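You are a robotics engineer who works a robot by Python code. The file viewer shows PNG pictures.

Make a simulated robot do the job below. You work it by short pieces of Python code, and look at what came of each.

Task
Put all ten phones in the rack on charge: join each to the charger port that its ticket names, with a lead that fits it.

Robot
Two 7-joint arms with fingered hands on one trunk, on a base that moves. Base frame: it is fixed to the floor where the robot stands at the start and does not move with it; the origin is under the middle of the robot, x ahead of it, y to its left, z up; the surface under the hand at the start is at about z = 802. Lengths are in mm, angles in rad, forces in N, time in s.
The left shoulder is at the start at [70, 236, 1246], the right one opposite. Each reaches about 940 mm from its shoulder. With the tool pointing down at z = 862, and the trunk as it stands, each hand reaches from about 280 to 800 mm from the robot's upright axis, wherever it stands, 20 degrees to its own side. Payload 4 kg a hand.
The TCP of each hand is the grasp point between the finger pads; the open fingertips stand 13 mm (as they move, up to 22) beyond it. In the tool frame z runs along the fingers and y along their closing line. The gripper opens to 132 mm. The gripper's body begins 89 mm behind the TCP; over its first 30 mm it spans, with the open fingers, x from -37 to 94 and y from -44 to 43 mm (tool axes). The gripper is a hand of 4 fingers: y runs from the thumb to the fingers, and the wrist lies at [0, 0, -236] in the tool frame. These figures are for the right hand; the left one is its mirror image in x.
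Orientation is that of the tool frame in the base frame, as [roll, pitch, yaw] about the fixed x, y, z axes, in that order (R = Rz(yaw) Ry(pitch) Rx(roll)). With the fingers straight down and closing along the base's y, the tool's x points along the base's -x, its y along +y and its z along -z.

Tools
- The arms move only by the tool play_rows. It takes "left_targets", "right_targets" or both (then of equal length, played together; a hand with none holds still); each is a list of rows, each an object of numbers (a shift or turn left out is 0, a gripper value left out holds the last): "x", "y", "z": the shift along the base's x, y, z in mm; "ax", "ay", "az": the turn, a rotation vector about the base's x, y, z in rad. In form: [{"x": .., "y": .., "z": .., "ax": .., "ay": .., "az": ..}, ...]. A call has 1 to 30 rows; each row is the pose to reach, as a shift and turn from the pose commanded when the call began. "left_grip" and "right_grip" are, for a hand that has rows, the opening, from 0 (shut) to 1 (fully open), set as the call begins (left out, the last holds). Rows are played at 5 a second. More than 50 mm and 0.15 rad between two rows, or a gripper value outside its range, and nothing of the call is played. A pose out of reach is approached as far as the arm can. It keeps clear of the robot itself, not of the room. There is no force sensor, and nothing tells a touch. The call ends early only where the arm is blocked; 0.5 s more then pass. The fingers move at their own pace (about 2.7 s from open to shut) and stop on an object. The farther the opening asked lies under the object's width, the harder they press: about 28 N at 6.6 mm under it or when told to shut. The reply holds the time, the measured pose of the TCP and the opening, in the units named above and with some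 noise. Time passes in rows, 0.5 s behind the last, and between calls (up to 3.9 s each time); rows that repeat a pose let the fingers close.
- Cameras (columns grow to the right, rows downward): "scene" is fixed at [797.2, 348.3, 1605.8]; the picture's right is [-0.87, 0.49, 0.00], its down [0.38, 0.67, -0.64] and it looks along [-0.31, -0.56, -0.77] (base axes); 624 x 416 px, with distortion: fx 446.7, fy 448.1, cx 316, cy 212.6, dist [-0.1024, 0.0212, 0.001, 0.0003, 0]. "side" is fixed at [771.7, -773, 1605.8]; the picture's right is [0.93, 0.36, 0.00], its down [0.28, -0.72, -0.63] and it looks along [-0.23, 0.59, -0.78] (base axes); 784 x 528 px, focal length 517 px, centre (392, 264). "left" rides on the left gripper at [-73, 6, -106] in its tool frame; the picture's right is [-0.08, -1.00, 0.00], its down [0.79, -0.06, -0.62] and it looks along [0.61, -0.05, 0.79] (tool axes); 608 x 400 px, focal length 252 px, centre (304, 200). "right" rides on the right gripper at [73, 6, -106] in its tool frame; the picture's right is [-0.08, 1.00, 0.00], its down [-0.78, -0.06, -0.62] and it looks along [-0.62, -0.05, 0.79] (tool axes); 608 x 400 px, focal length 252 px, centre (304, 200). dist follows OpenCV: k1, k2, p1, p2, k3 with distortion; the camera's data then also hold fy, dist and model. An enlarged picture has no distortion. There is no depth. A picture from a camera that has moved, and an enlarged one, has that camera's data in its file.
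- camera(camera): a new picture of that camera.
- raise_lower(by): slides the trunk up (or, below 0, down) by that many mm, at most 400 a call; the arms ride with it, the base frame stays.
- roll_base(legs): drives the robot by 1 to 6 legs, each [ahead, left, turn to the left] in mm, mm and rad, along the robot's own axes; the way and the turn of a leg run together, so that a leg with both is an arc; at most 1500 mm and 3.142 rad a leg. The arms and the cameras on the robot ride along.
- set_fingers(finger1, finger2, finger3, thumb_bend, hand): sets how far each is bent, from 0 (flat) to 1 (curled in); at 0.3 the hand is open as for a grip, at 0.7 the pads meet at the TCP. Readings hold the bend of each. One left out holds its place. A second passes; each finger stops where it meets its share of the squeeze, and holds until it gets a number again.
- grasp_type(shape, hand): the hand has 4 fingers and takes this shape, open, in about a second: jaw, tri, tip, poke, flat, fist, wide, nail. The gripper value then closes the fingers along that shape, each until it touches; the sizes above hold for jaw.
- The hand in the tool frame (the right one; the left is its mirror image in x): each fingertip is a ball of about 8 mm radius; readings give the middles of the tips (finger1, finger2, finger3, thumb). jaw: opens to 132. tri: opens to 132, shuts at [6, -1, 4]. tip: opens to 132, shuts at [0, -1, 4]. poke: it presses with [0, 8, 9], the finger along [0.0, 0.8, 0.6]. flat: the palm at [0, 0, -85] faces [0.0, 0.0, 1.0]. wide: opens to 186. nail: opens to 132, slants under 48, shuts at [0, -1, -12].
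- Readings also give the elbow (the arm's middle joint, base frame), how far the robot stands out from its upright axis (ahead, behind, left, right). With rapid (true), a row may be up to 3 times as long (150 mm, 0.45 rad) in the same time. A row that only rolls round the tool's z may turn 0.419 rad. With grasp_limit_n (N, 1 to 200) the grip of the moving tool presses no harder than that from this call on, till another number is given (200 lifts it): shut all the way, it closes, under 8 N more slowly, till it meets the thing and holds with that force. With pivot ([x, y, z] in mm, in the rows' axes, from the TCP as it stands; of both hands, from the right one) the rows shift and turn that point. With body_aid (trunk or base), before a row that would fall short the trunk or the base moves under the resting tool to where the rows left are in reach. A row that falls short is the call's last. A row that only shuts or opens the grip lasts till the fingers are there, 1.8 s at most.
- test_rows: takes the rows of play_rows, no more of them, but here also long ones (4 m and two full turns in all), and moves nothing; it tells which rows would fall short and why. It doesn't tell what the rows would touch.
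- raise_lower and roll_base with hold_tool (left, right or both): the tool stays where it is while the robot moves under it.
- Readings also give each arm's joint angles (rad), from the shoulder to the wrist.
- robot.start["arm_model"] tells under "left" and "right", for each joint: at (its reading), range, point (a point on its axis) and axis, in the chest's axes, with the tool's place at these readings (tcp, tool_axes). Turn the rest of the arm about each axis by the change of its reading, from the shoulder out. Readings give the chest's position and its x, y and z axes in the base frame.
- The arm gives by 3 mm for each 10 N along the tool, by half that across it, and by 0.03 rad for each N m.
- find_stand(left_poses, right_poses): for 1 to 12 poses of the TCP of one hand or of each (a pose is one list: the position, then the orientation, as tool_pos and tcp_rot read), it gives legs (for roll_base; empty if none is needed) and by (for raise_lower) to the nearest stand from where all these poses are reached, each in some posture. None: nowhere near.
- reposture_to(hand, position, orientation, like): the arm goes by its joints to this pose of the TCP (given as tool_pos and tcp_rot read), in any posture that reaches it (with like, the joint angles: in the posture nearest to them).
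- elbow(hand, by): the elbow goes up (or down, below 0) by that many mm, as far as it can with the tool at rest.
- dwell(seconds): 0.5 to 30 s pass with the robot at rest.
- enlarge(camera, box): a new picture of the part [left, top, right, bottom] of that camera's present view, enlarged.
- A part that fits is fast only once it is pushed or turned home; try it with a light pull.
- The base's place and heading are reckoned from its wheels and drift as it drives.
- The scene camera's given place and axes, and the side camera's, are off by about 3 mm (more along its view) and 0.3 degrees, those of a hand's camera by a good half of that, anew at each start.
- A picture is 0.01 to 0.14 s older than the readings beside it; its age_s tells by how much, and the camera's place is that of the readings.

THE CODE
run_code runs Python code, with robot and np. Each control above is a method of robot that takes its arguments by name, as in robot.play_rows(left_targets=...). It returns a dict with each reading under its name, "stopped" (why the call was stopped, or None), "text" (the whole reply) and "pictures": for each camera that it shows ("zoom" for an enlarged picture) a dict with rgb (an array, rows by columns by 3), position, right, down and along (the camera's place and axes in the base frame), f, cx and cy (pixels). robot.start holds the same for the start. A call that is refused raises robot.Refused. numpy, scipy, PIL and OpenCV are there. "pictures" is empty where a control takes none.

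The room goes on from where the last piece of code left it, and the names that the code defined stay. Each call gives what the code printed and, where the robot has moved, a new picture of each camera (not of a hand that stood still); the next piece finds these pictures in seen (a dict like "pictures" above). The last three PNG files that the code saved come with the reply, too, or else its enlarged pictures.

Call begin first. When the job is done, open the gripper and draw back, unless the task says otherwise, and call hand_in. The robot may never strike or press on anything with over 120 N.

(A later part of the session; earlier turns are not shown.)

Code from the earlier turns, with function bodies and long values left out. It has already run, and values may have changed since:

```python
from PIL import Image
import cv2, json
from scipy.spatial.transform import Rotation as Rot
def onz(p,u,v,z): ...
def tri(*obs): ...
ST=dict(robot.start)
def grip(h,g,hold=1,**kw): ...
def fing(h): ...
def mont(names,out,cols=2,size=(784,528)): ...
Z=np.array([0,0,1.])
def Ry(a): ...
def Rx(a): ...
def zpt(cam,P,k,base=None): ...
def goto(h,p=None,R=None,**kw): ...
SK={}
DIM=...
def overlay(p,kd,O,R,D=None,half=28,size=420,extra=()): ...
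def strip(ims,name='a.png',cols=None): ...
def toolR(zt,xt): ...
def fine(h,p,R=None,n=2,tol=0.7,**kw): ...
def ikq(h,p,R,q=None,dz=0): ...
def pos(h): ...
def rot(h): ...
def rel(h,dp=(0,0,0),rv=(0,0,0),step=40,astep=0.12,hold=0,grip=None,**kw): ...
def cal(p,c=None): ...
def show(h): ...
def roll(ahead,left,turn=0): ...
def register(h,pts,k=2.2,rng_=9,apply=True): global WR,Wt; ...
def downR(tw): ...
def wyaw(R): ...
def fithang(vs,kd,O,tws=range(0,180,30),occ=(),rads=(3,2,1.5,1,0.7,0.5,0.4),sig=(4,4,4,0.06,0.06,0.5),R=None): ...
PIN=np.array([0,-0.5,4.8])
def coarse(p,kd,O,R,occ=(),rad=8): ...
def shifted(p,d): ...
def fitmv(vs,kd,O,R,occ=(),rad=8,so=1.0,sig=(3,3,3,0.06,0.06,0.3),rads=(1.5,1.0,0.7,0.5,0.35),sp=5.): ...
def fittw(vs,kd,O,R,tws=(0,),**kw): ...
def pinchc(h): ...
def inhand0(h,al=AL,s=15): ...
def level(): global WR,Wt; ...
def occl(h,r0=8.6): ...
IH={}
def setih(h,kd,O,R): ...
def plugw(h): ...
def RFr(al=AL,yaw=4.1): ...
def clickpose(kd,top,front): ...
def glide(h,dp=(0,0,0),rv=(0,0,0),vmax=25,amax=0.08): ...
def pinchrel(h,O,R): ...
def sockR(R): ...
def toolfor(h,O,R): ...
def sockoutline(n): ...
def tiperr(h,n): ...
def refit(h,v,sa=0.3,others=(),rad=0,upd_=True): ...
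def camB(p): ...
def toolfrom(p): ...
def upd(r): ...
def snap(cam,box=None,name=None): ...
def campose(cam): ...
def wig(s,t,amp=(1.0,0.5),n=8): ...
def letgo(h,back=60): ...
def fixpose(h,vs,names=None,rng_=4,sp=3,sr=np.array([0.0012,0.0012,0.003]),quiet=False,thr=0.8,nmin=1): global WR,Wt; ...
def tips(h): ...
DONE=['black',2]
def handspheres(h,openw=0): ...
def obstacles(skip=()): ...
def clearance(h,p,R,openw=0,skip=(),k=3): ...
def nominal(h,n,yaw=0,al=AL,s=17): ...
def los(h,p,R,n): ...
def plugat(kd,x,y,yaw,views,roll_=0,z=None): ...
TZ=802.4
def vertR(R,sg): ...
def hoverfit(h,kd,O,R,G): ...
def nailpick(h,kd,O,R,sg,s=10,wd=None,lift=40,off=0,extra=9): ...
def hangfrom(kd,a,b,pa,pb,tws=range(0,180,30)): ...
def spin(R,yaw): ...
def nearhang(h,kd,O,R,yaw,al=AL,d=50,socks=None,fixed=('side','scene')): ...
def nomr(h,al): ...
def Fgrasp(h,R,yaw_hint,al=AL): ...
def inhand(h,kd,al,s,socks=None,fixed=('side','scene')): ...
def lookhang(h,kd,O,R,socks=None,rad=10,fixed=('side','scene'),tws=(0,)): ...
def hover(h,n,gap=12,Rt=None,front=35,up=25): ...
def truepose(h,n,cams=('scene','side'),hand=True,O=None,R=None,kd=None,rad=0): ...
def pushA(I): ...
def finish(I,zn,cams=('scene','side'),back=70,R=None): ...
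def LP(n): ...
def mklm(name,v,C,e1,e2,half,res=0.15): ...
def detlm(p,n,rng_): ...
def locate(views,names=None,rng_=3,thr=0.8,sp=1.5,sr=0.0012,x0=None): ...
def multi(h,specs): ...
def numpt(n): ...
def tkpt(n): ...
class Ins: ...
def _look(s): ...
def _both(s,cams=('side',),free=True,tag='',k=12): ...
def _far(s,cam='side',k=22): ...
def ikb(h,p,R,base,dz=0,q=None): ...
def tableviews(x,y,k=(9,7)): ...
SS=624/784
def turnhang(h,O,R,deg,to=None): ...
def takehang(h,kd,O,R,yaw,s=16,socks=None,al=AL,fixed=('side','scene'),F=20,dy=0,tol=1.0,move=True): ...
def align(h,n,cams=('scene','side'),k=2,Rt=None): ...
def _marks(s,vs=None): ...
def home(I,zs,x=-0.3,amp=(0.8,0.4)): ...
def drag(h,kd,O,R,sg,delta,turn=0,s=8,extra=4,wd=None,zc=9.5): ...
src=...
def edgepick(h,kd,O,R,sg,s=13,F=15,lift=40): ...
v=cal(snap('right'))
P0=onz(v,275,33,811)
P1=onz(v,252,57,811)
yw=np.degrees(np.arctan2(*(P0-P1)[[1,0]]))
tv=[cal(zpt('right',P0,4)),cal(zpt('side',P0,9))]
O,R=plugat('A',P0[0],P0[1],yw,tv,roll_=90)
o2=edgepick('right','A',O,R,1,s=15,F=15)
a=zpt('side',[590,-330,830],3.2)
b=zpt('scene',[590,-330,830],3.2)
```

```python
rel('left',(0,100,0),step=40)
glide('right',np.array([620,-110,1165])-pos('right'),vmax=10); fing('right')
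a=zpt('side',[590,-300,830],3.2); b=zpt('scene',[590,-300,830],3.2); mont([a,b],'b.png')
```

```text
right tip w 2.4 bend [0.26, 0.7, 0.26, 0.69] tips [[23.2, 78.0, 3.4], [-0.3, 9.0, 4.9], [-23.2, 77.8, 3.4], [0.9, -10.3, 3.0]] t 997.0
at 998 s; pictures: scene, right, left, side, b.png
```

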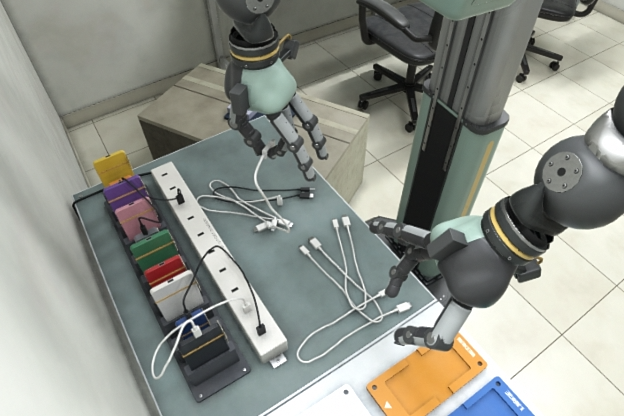

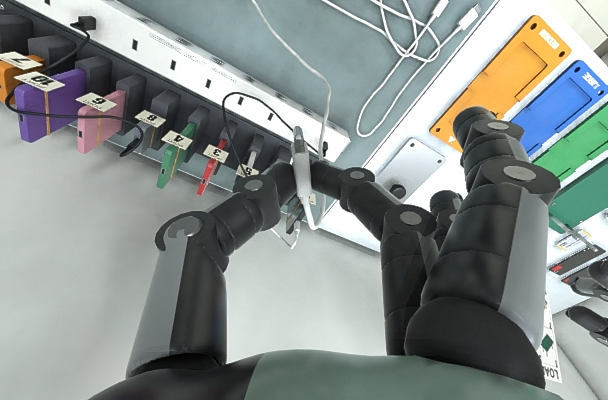

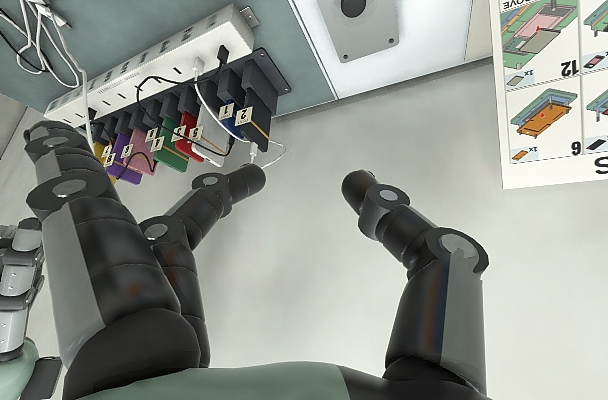

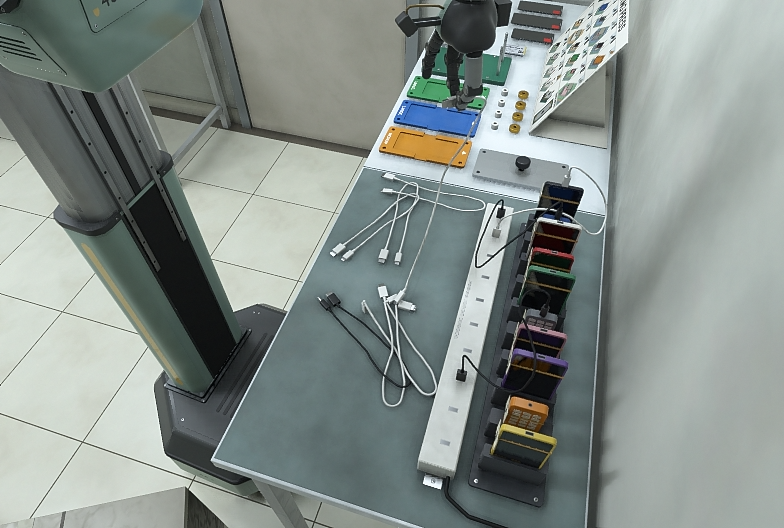

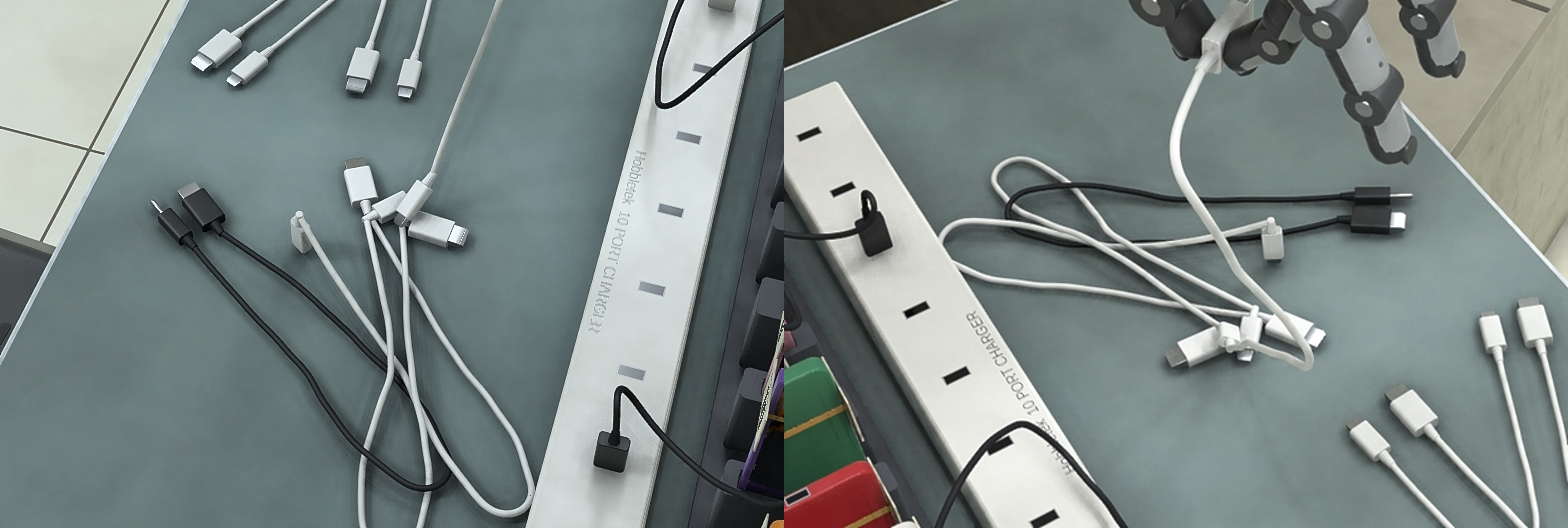

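```python
glide('right',np.array([615,-190,1300])-pos('right'),vmax=25)
glide('right',np.array([610,-300,1320])-pos('right'),vmax=20); upd(robot.dwell(seconds=2.5)); fing('right'); show('right')
HP=pos('right')*[1,1,0]+[20,20,900]
a=cal(zpt('side',HP,3.5)); b=cal(zpt('scene',HP,3.5)); mont([a,b],'a.png')
```

```text
right tip w 2.4 bend [0.26, 0.7, 0.26, 0.69] tips [[23.2, 78.0, 3.4], [-0.3, 9.0, 4.9], [-23.2, 77.8, 3.4], [0.9, -10.3, 3.0]] t 1010.8
right pos [ 610.3 -298.4 1319.7] z [-0.  0. -1.] x [-0.79 -0.61  0.  ] w 2.4 q [ 2.37  0.2  -1.98  1.73 -1.22  0.74  0.84] elb [ 450. -558. 1666.] t 1010.8
at 1012 s; pictures: scene, right, side, a.png
```

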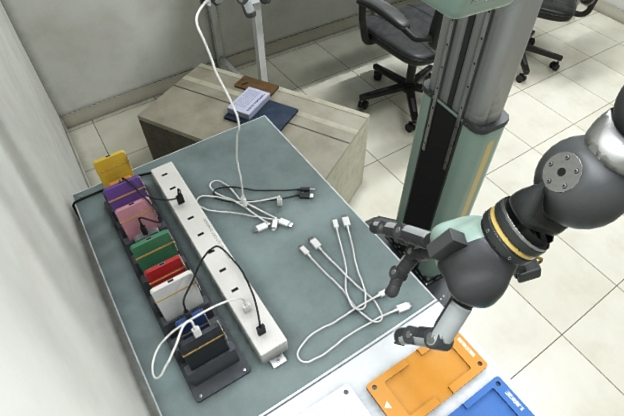

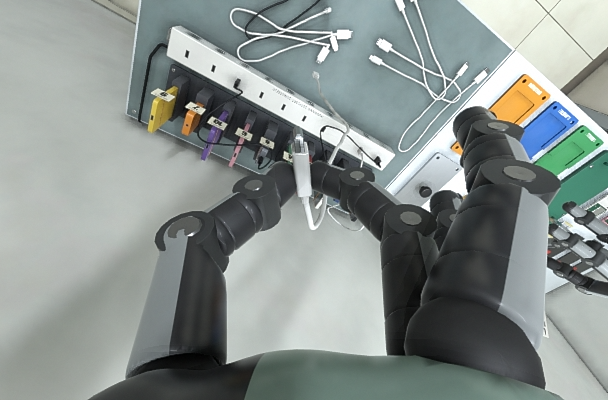

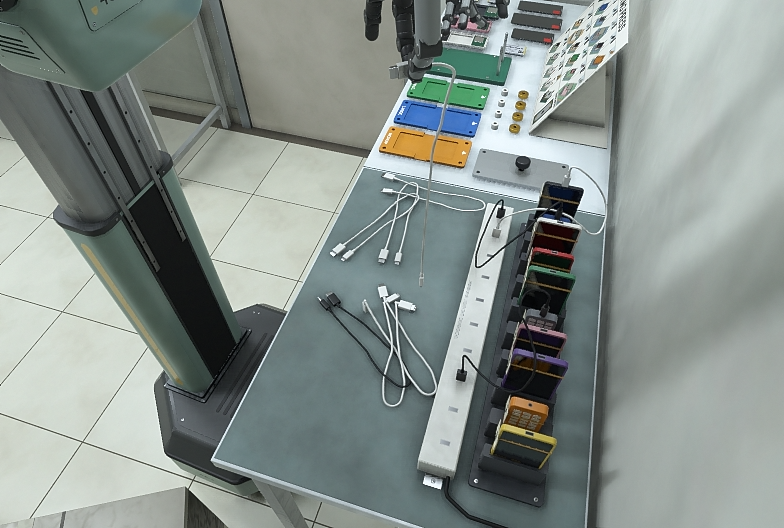

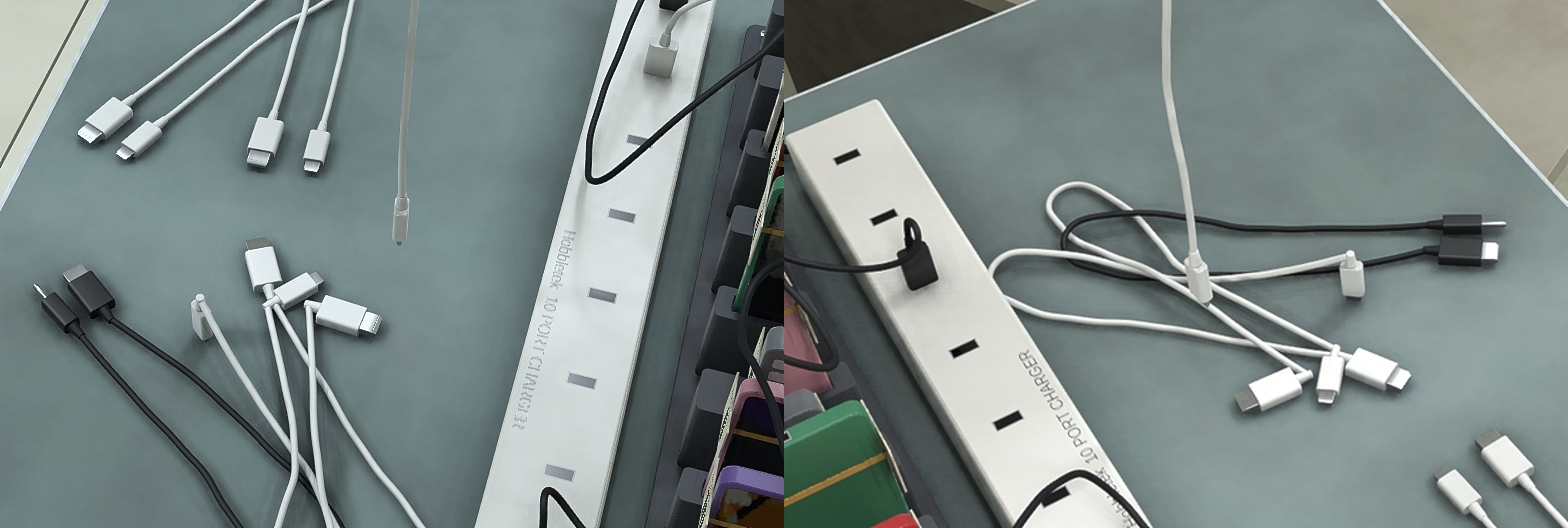

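```python
O,R,ims=hangfrom('C',a,b,(401,220),(1199-784,280)); strip(ims)
```

```text
fit [ 627.6  -256.06  896.54] axis [ 0.01  0.01 -1.  ] wyaw -66.6 [(73, 0.7), (83, 0.54)] offs [0.5]
at 1012 s; pictures: a.png
```

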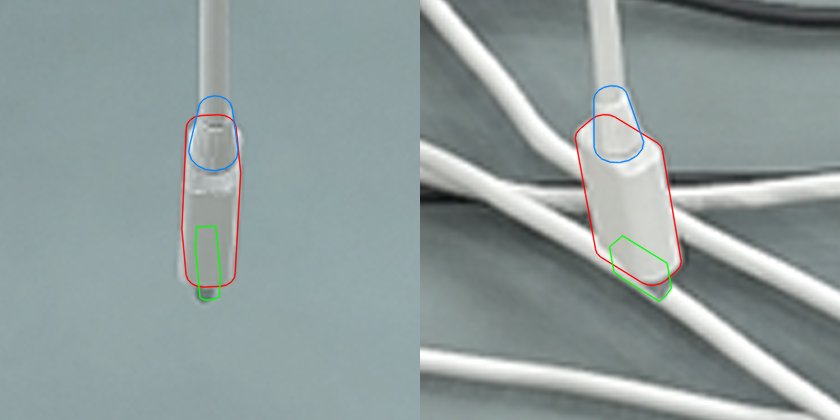

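```python
glide('right',(10,-70,10),vmax=12); O=O+[10,-70,10]
Rg=Fgrasp('left',R,-68,60); hz=Rg[:,2]*[1,1,0]; hz/=np.linalg.norm(hz)
goto('left',[560,-100,1060],Rg,step=35); goto('left',O-130*hz+[0,0,60],Rg,step=30)
O,R,ims=lookhang(None,'C',O,R,rad=8,tws=(0,-12,12),fixed=('side',))
O,R,im2=nearhang('left','C',O,R,-68,al=60,socks=SK[7],fixed=('side',)); strip(ims+im2,'b.png')
```

```text
fit [ 634.56 -332.04  903.65] axis [ 0.01 -0.01 -1.  ] wyaw -79.9 [(70, 0.81)] offs []
left pos [ 633.3 -279.5  924. ] z [ 0.   -0.51 -0.86] x [ 0.14 -0.85  0.51] w 40.9 q [ 1.23  0.5  -1.8   1.55 -0.71  0.01 -0.48] elb [ 499.   96. 1312.] t 1030.2
fixpose [ 0.35 -0.77 -0.68] [-0.1 -0.   0.2] 0.01 [6, 7] 
fit [ 635.08 -333.72  905.64] axis [ 0.  0. -1.] wyaw -72.5 [(106, 0.86), (69, 0.67)] offs [0.1]
at 1033 s; pictures: scene, right, left, side, b.png
```

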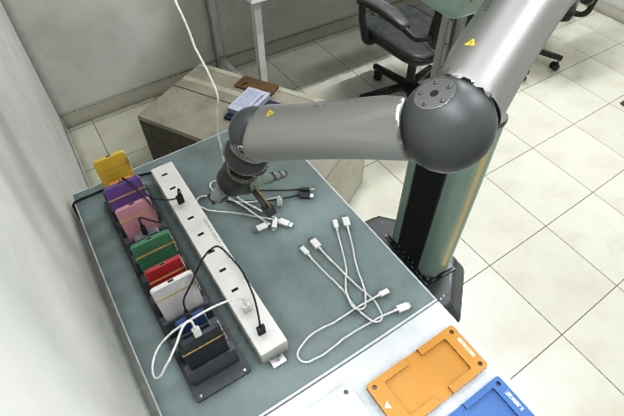

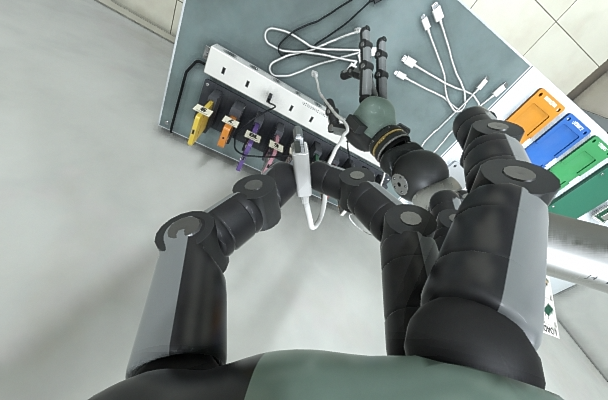

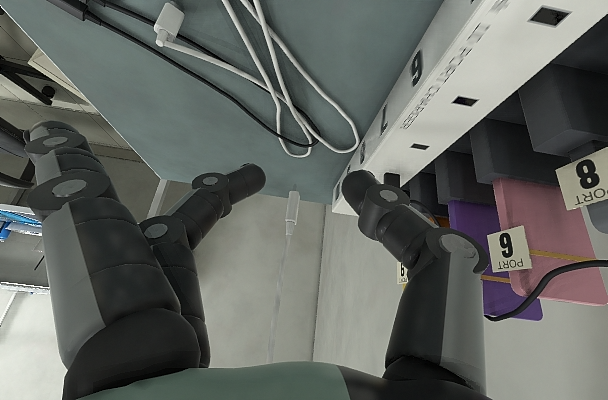

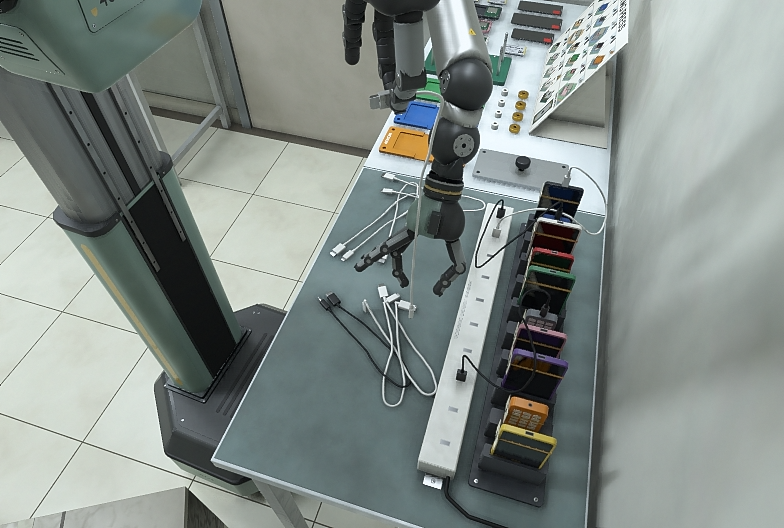

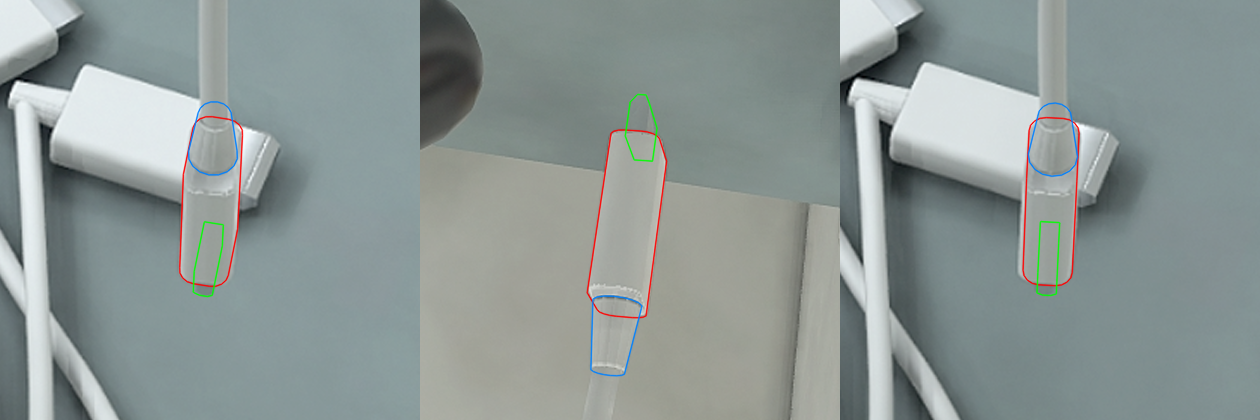

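```python
ok=takehang('left','C',O,R,-73,s=16,socks=SK[7],al=59,fixed=('side',),tol=0.8); print(ok)
```

```text
fixpose [0.33 0.23 0.56] [ 0.2  0.  -0.4] 0.02 [6, 7, 9] 
fit [ 634.98 -333.86  905.72] axis [-0.    0.02 -1.  ] wyaw -79.3 [(101, 0.87), (69, 0.8)] offs [0.1]
 pinch error [-0.73 -0.12  0.23]
left tip w 0.2 bend [0.14, 0.71, 0.18, 0.71] tips [[-23.0, 88.0, -1.3], [0.0, 7.1, 5.2], [23.0, 87.6, -0.9], [0.8, -8.6, 2.8]] t 1046.9
fixpose [0.   0.05 0.07] [-0.1 -0.  -0. ] 0.02 [6, 7, 9] 
fit [ 635.32 -333.54  906.03] axis [ 0.05  0.   -1.  ] wyaw -68.3 [(60, 0.83), (31, 0.77)] offs [0.2]
 pinch at [-16.45   0.56  -0.14] in tool [-8.67 -2.38 18.66] [-0.5  -0.13  0.86] [0.04 0.98 0.17]
left fingers w 96.2 bend [0.04, 0.71, 0.02, 0.71] tips [[-22.2, 100.2, -10.0], [0.0, 7.1, 5.2], [22.9, 101.7, -12.4], [-0.3, -8.1, 3.4]] t 1053.2
fixpose [ 0.01 -0.05 -0.09] [ 0.1  0.  -0.1] 0.01 [6, 7, 9] 
fit [ 635.91 -333.71  907.35] axis [ 0.05 -0.01 -1.  ] wyaw -68.9 [(56, 0.84), (33, 0.48)] offs [0.7]
 pinch at [-15.1    0.31   0.58] in tool [-7.67 -2.81 17.62] [-0.49 -0.12  0.86] [0.04 0.99 0.15]
True
at 1055 s; pictures: scene, left, side, a.png
```

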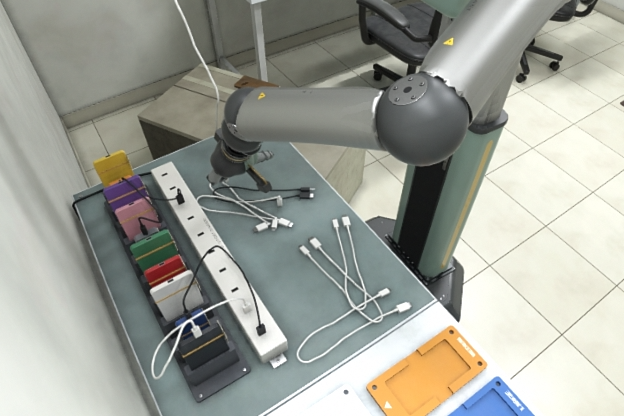

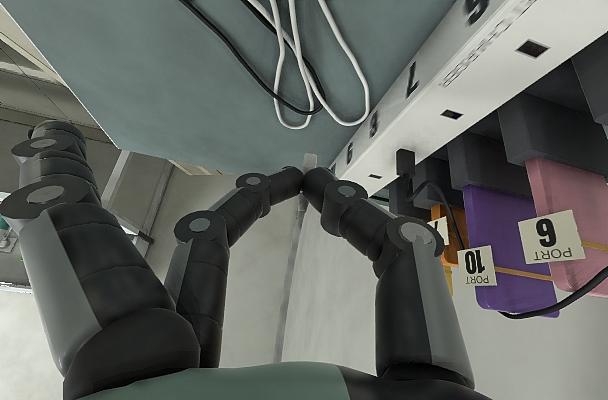

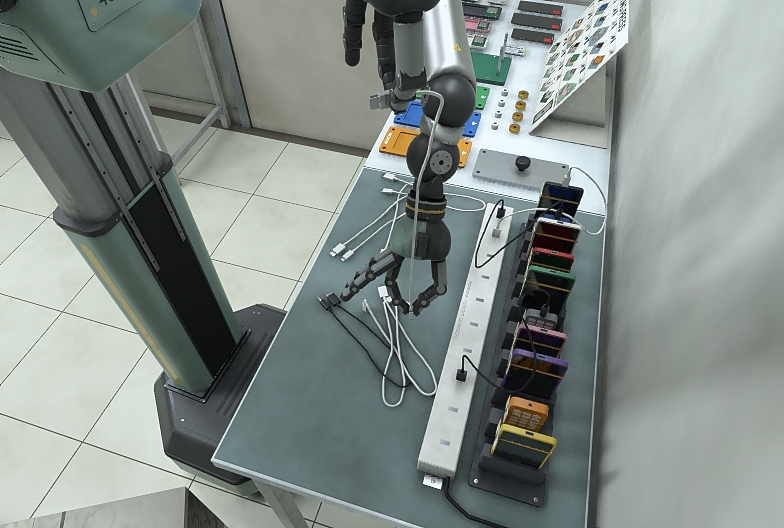

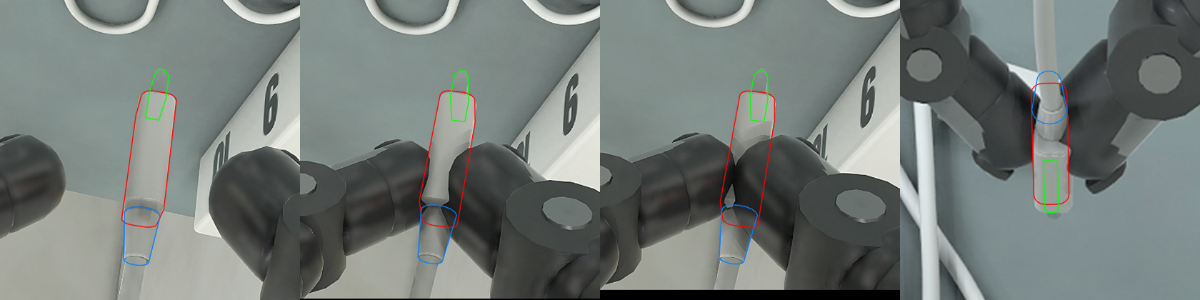

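```python
G=pos('left')+rot('left')@PIN
vs=[cal(zpt('left',G,5)),cal(zpt('side',G,16)),cal(zpt('right',G,12))]
O1,R1=plugw('left')
O2,R2,ims=fittw(vs[:2],'C',O1+[1,-3.5,0],R1,so=0.1,rad=0,sp=3,occ=occl('left'),sig=(3,3,3,0.1,0.1,0.1)); print(pinchrel('left',O2,R2)); fing('left')
Image.fromarray(np.vstack([np.hstack([cv2.resize(v['rgb'],(560,380)) for v in vs]),np.hstack([cv2.resize(x,(380,380)) for x in ims]+[np.zeros((380,920,3),np.uint8)])])).save('a.png')
```

```text
fit [ 636.92 -337.18  906.64] axis [ 0.02  0.04 -1.  ] wyaw -72.3 [(56, 0.82), (48, 0.56)] offs [0.0]
[-15.86  -4.05   0.56]
left fingers w 96.2 bend [0.04, 0.71, 0.02, 0.71] tips [[-22.2, 100.2, -10.0], [0.0, 7.1, 5.2], [22.9, 101.7, -12.4], [-0.3, -8.1, 3.4]] t 1053.2
at 1061 s; pictures: a.png
```

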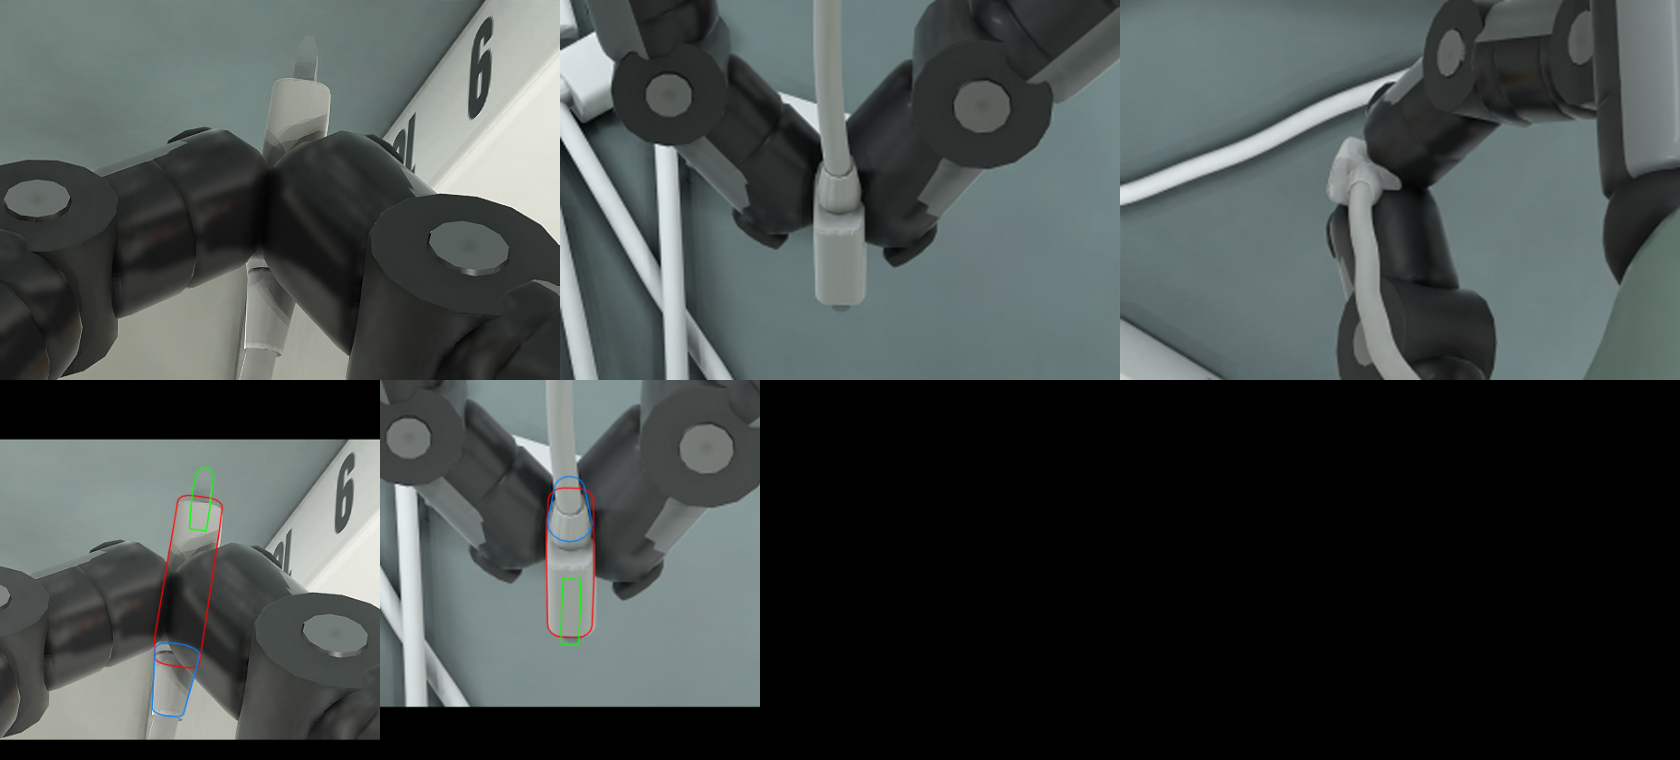

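```python
src='''
def oview(c,G,k=7):
    """a calibrated zoom; a hand camera is placed by the sockets that it sees"""
    if c in('side','scene'): return cal(zpt(c,G,k))
    n=min([i for i in range(1,11)],key=lambda i:abs(SK[i][1]-G[1]))
    vs=[cal(v) for v in multi(c,[(G,k*1.3),(SK[n],5)])]
    x,e,ns,ap=locate(vs[1:],names=[i for i in range(1,11) if i not in DONE],rng_=6,sp=3,sr=np.array([0.001,0.001,0.001]),thr=0.75)
    if len(ns)<2: print('oview: marks',ns)
    return ap(vs[0],x)
def lookhang(h,kd,O,R,socks=None,rad=10,fixed=('side','scene'),tws=(0,)):
    G=O-12*R[:,0]; vs=[]
    if h:
        w=multi(h,[(G,3.6)]+([(socks,2.0)] if socks is not None else []))
        if socks is not None: fixpose(h,w[1:],rng_=6,sr=np.array([0.001,0.001,0.0012]),quiet=True)
        vs=[cal(w[0])]
    vs+=[oview(c,G,7) for c in fixed]
    return fittw(vs,kd,O,R,tws=tws,so=0.5 if h else 0.2,rad=rad,sp=10,occ=occl(h) if h else (),sig=(3,3,3,0.1,0.1,0.2))
def inhand(h,kd,al,s,socks=None,fixed=('side','scene')):
    r=nomr(h,al); c,_=pinchc(h); c[0]=0; O=pos(h)+rot(h)@(c+s*r[:,0]); R=rot(h)@r
    G=O-8*R[:,0]; w=multi(h,[(G,3.6)]+([(socks,1.8)] if socks is not None else []))
    if socks is not None: fixpose(h,w[1:],rng_=5,sr=np.array([0.001,0.001,0.0012]),quiet=True)
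    O=pos(h)+rot(h)@(c+s*r[:,0]); R=rot(h)@r
    vs=[cal(w[0])]+[oview(k,G,8) for k in fixed]
    O,R,ims=fittw(vs,kd,O,R,so=0.4,rad=4,sp=3,occ=occl(h),sig=(2,2,2,0.06,0.06,0.06)); setih(h,kd,O,R)
    print(' pinch at',pinchrel(h,O,R),'in tool',IH[h][1],IH[h][2][:,0],IH[h][2][:,2]); return ims
'''
open('fit9.py','a').write(src); exec(src)
grip('left',0.2,hold=8,grasp_limit_n=200); upd(robot.dwell(seconds=1.5))
O,R,ims=lookhang('left','C',np.array([635,-333.9,905.7]),downR(-73),socks=SK[7],rad=5,fixed=('side','right'),tws=(0,-10,10)); print(pinchrel('left',O,R),R[:,1]); strip(ims)
```

```text
fit [ 631.75 -331.47  904.6 ] axis [-0.02 -0.   -1.  ] wyaw -81.6 [(99, 0.82), (69, 0.8), (53, 0.66)] offs [0.2, 0.2]
[-17.86   3.02  -2.33] [ 0.15 -0.99  0.  ]
at 1072 s; pictures: scene, left, side, a.png
```

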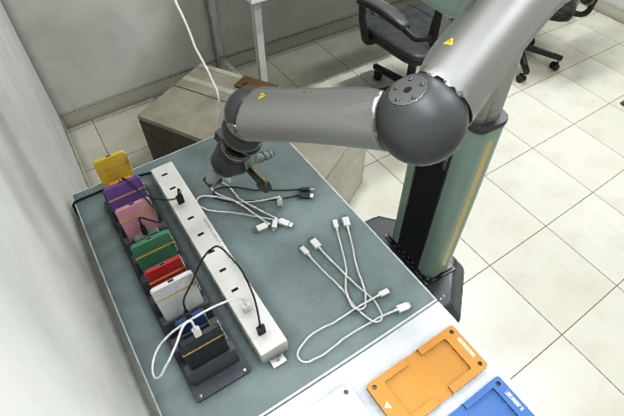

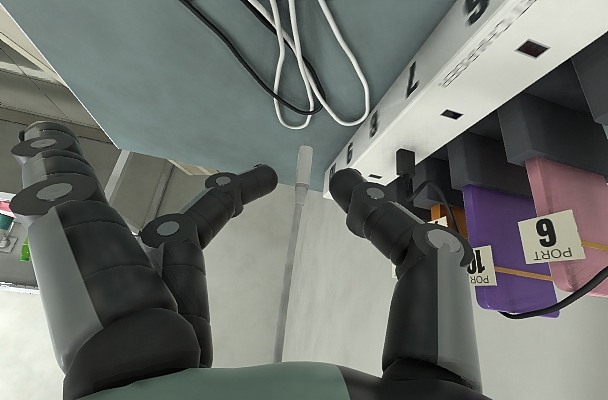

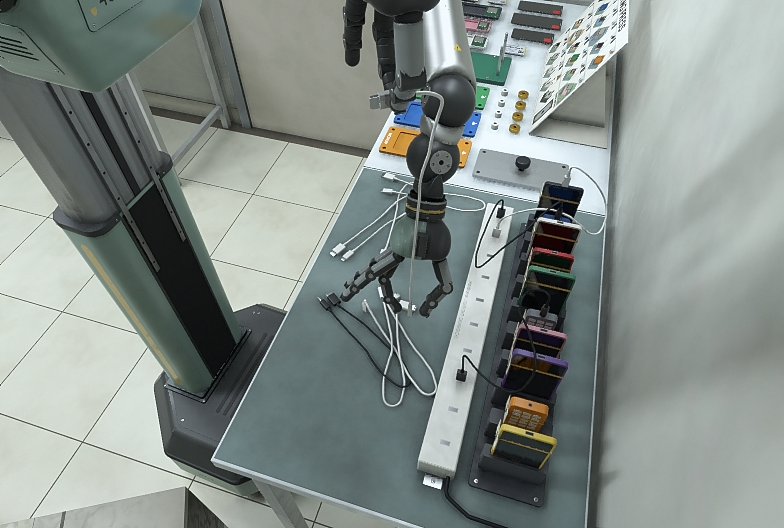

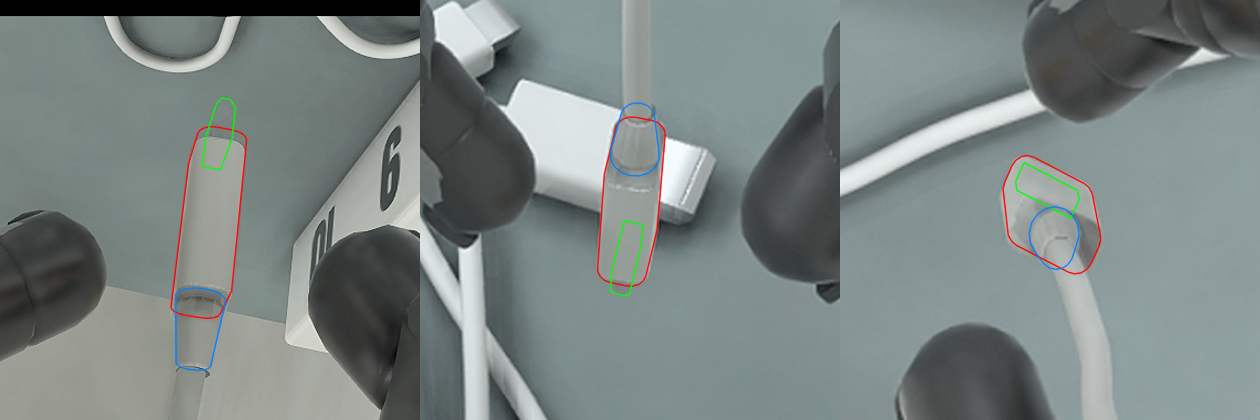

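```python
ok=takehang('left','C',O+[0,0,0.8],R,-81,s=16,socks=SK[7],al=58,fixed=('side','right'),tol=0.6,dy=0.8); print(ok)
```

```text
fit [ 631.95 -331.88  905.62] axis [-0.01 -0.02 -1.  ] wyaw -76.3 [(99, 0.86), (72, 0.6), (56, 0.68)] offs [0.2, 0.3]
 pinch error [ 0.58 -0.61 -0.77]
fit [ 632.08 -331.71  905.63] axis [-0.01 -0.02 -1.  ] wyaw -76.0 [(99, 0.87), (72, 0.68), (56, 0.66)] offs [0.1, 0.2]
 pinch error [0.34 0.52 0.43]
left tip w 2.5 bend [0.17, 0.69, 0.19, 0.7] tips [[-22.4, 86.4, -1.4], [0.0, 10.9, 4.7], [22.6, 85.6, -0.7], [0.0, -9.3, 3.4]] t 1091.8
fit [ 629.54 -330.7   904.97] axis [-0.01 -0.01 -1.  ] wyaw -79.2 [(74, 0.77), (37, 0.43), (23, 0.7)] offs [0.3, 0.5]
 pinch at [-16.43   2.59  -1.88] in tool [-10.82   0.12  17.56] [-0.53 -0.09  0.84] [0.03 0.99 0.12]
left fingers w 99.2 bend [0.01, 0.69, 0.0, 0.71] tips [[-22.6, 102.7, -13.3], [-0.1, 10.0, 4.9], [22.9, 103.1, -13.3], [0.4, -7.7, 3.8]] t 1100.3
fit [ 629.28 -329.68  905.7 ] axis [-0.01  0.05 -1.  ] wyaw -79.4 [(70, 0.73), (29, 0.62), (17, 0.47)] offs [0.4, 0.7]
 pinch at [-15.87   2.82  -2.14] in tool [-11.33   0.33  16.43] [-0.57 -0.1   0.82] [0.02 0.99 0.13]
True
at 1103 s; pictures: scene, left, side, a.png
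```

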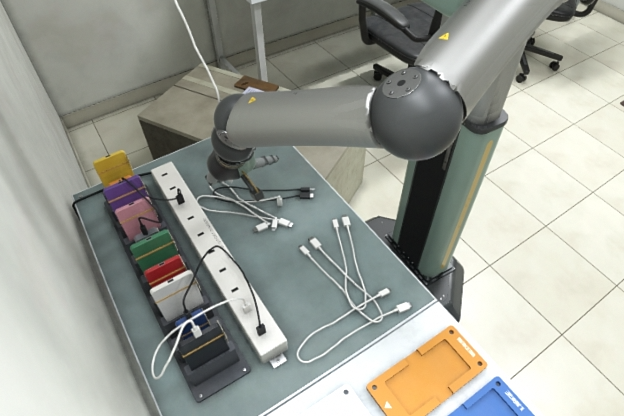

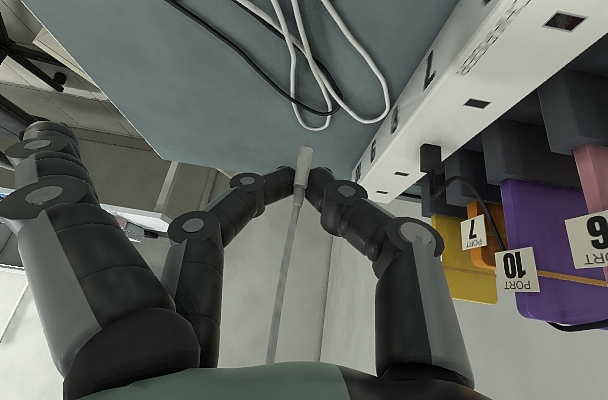

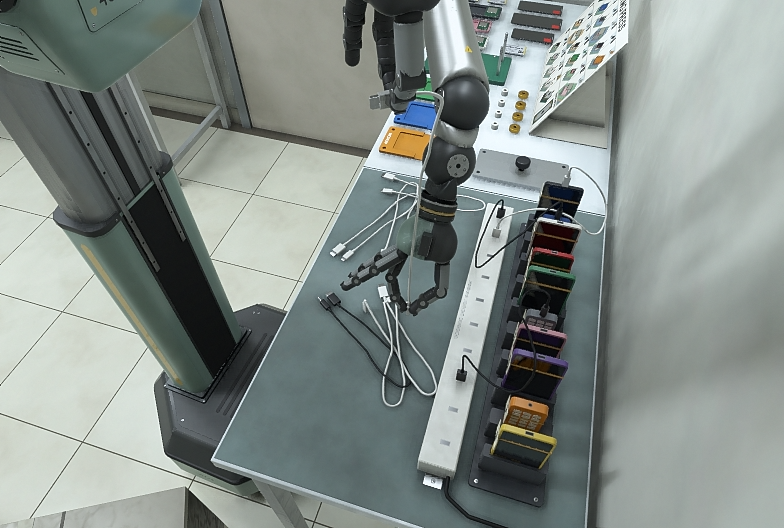

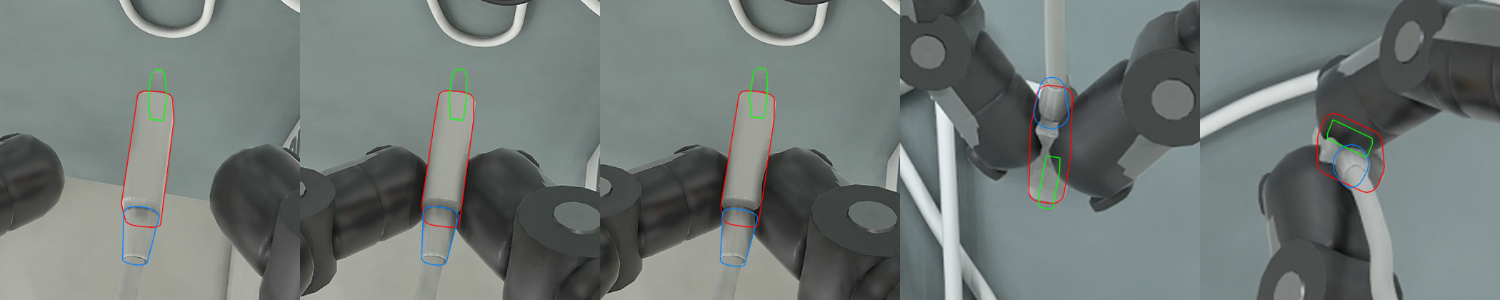

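```python
src='''
def swap(y0,x0=640):
    Rv=toolR(-Z,np.array([0.1,-1,0])/np.hypot(.1,1)); rv=Rot.from_matrix(Rv@rot('right').T).as_rotvec()
    glide('right',np.array([x0+5,y0-255,1170])-pos('right'),rv,vmax=40,amax=0.12)
    glide('left',np.array([x0,y0,1275])-pos('left'),vmax=40); fing('right')
    glide('right',np.array([x0+5,y0-190,990])-pos('right'),vmax=40)
    glide('right',np.array([x0+5,y0-125,935])-pos('right'),vmax=20); fing('right')
def release(y0,x0=640,yaw=20,al=58):
    grip('right',0.3,hold=6,grasp_limit_n=200)
    rel('right',(-10,-70,25),step=15)
    if ST['right_shape']!='tip': upd(robot.grasp_type(shape='tip',hand='right')); grip('right',0.3,hold=3)
    r=goto('right',[x0-80,y0-170,980],RFr(al,yaw),step=30,astep=0.13)
    glide('left',(0,0,30)); upd(robot.dwell(seconds=2))
    HP=np.array([x0+5,y0-20,910.])
    a=cal(zpt('side',HP,3.5)); b=cal(zpt('scene',HP,3.5)); mont([a,b],'a.png'); return a,b
'''
open('fit9.py','a').write(src); exec(src)
swap(-330,630); a,b=release(-330,630)
```

```text
right tip w 2.5 bend [0.27, 0.7, 0.27, 0.69] tips [[23.9, 77.6, 4.4], [-0.3, 9.0, 4.9], [-23.3, 77.1, 3.8], [0.9, -10.3, 3.0]] t 1115.3
right tip w 2.5 bend [0.27, 0.7, 0.27, 0.69] tips [[23.9, 77.6, 4.4], [-0.3, 9.0, 4.9], [-23.3, 77.1, 3.8], [0.9, -10.3, 3.0]] t 1120.0
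at 1133 s; pictures: scene, right, left, side, a.png
```

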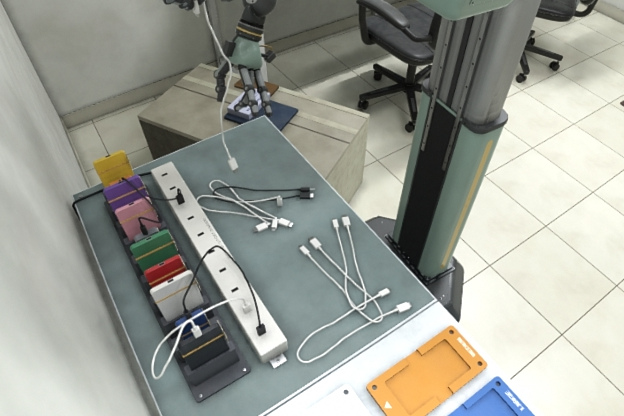

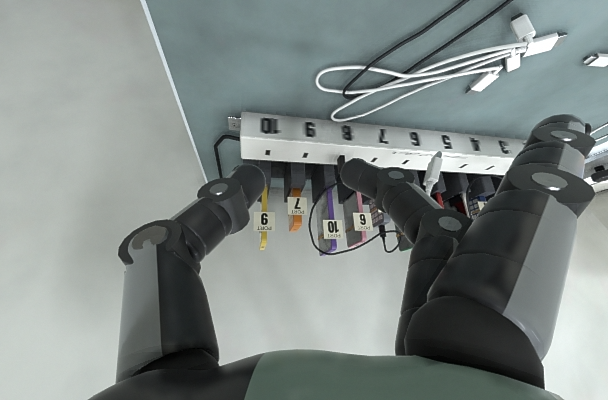

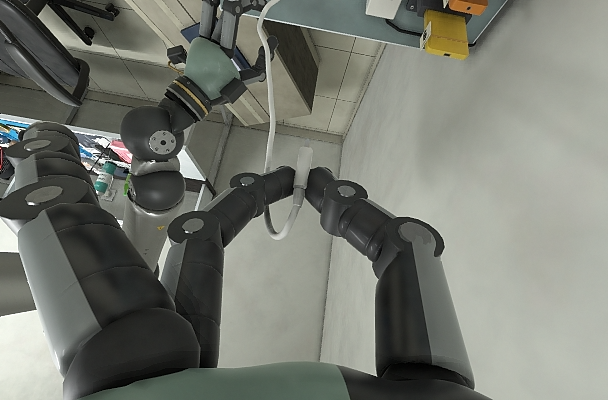

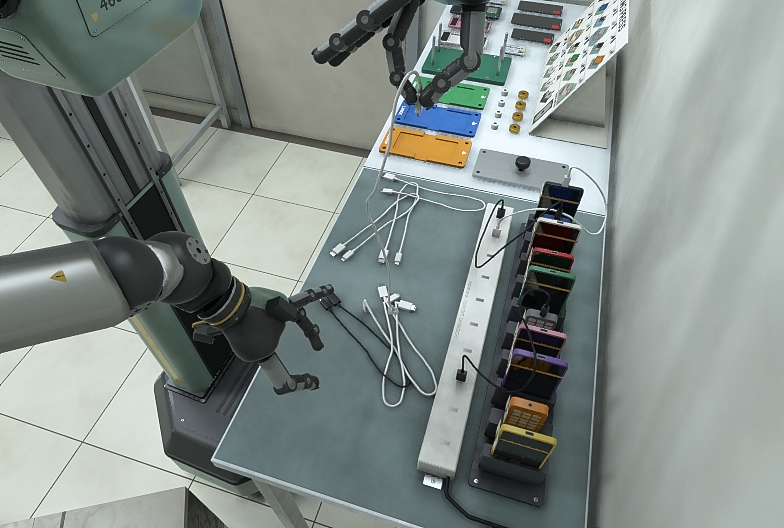

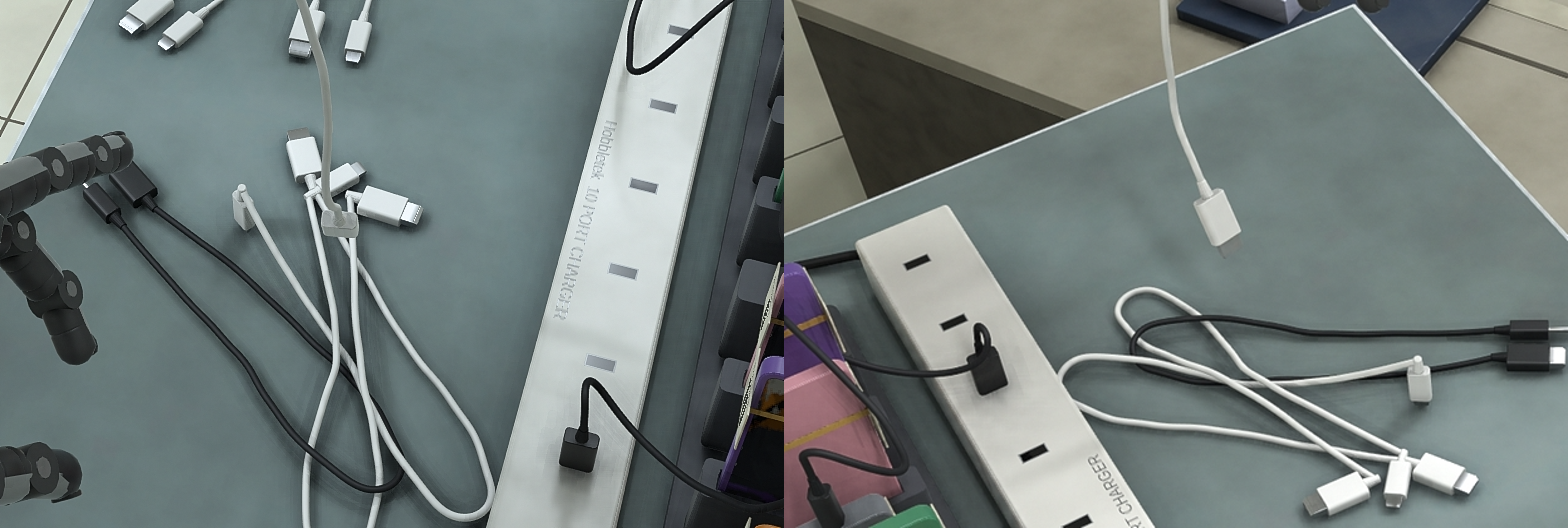

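```python
P,e=tri((a,340,226),(b,(1217-784)*SS,217*SS)); print(P,e)
glide('left',(45,0,-25),vmax=10); upd(robot.dwell(seconds=2)); P=P+[45,0,-25]
vs=[oview('side',P,7),oview('scene',P,7)]; best=None
for tl in(10,20,30):
    R_=Rx(tl)@downR(15); o=fitmv(vs,'A',P+12*R_[:,0],R_,so=0.2,rad=6,sp=6,sig=(3,3,3,0.2,0.2,0.3)); sc=np.mean([q[1] for q in o[2]]); print(tl,o[0],o[1][:,0],wyaw(o[1]),o[2])
    if best is None or sc>best[0]: best=(sc,o)
O,R=best[1][:2]; strip([overlay(v,'A',O,R) for v in best[1][3]])
Rg=Fgrasp('right',R,15,58); print(Rg[:,2],ikq('right',O-16*R[:,0],Rg))
```

```text
[ 610.78 -351.11  927.56] [0.18, 0.18]
10 [ 649.42 -351.7   889.23] [-0.09  0.17 -0.98] 15.613100529395922 [(80, 0.46), (121, 0.4)]
20 [ 650.11 -349.2   892.92] [-0.14  0.34 -0.93] 14.807451952451842 [(48, 0.19), (128, 0.79)]
30 [ 649.95 -343.73  893.48] [-0.11  0.53 -0.84] 13.554260354137696 [(58, 0.52), (138, 0.61)]
[ 0.4   0.65 -0.65] (array([ 0.69,  0.85, -1.39,  1.71, -0.28, -0.15,  0.24]), np.float64(0.0), 0.8, array([ 364., -754., 1230.]))
at 1143 s; pictures: scene, left, side, a.png
```

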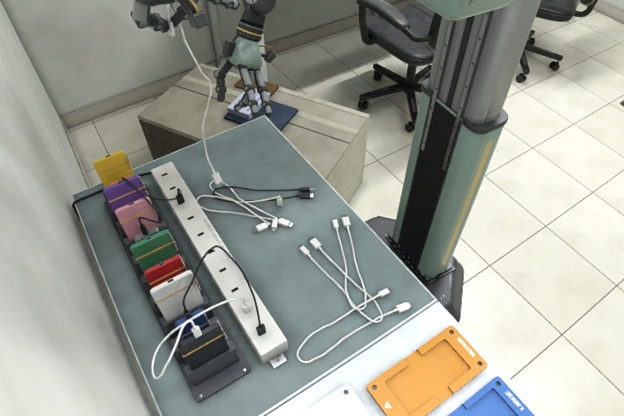

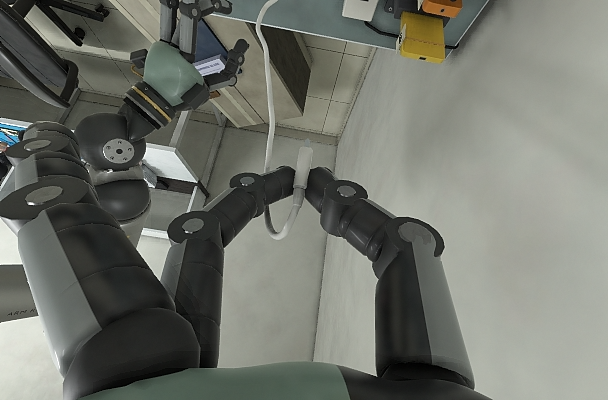

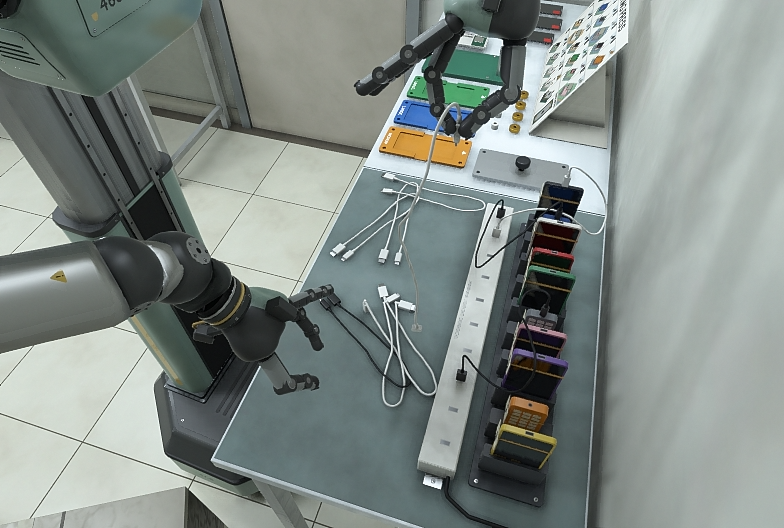

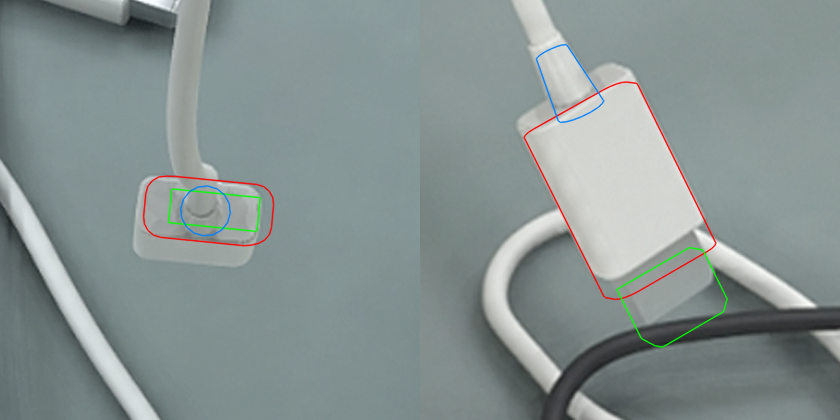

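```python
o=fitmv(vs,'A',np.array([649,-348.5,894.]),Ry(6)@Rx(23)@downR(15),so=0.1,rad=0,sig=(3,3,3,0.1,0.1,0.1)); O,R=o[:2]; print(O,R[:,0],o[2])
O,R,im2=nearhang('right','A',O,R,15,al=58,socks=SK[7],fixed=('scene',)); strip(im2,'b.png')
```

```text
[ 650.15 -348.12  894.01] [-0.13  0.4  -0.91] [(63, 0.41), (133, 0.87)]
right pos [ 621.7 -397.5  911.3] z [ 0.37  0.55 -0.74] x [-0.89 -0.02 -0.46] w 38.9 q [ 1.17  0.93 -2.02  1.87 -0.12 -0.24  0.42] elb [ 409. -777. 1316.] t 1151.4
fit [ 650.39 -348.36  893.96] axis [-0.13  0.4  -0.91] wyaw 14.8 [(91, 0.9), (132, 0.87)] offs [0.2]
at 1155 s; pictures: scene, right, side, b.png
```

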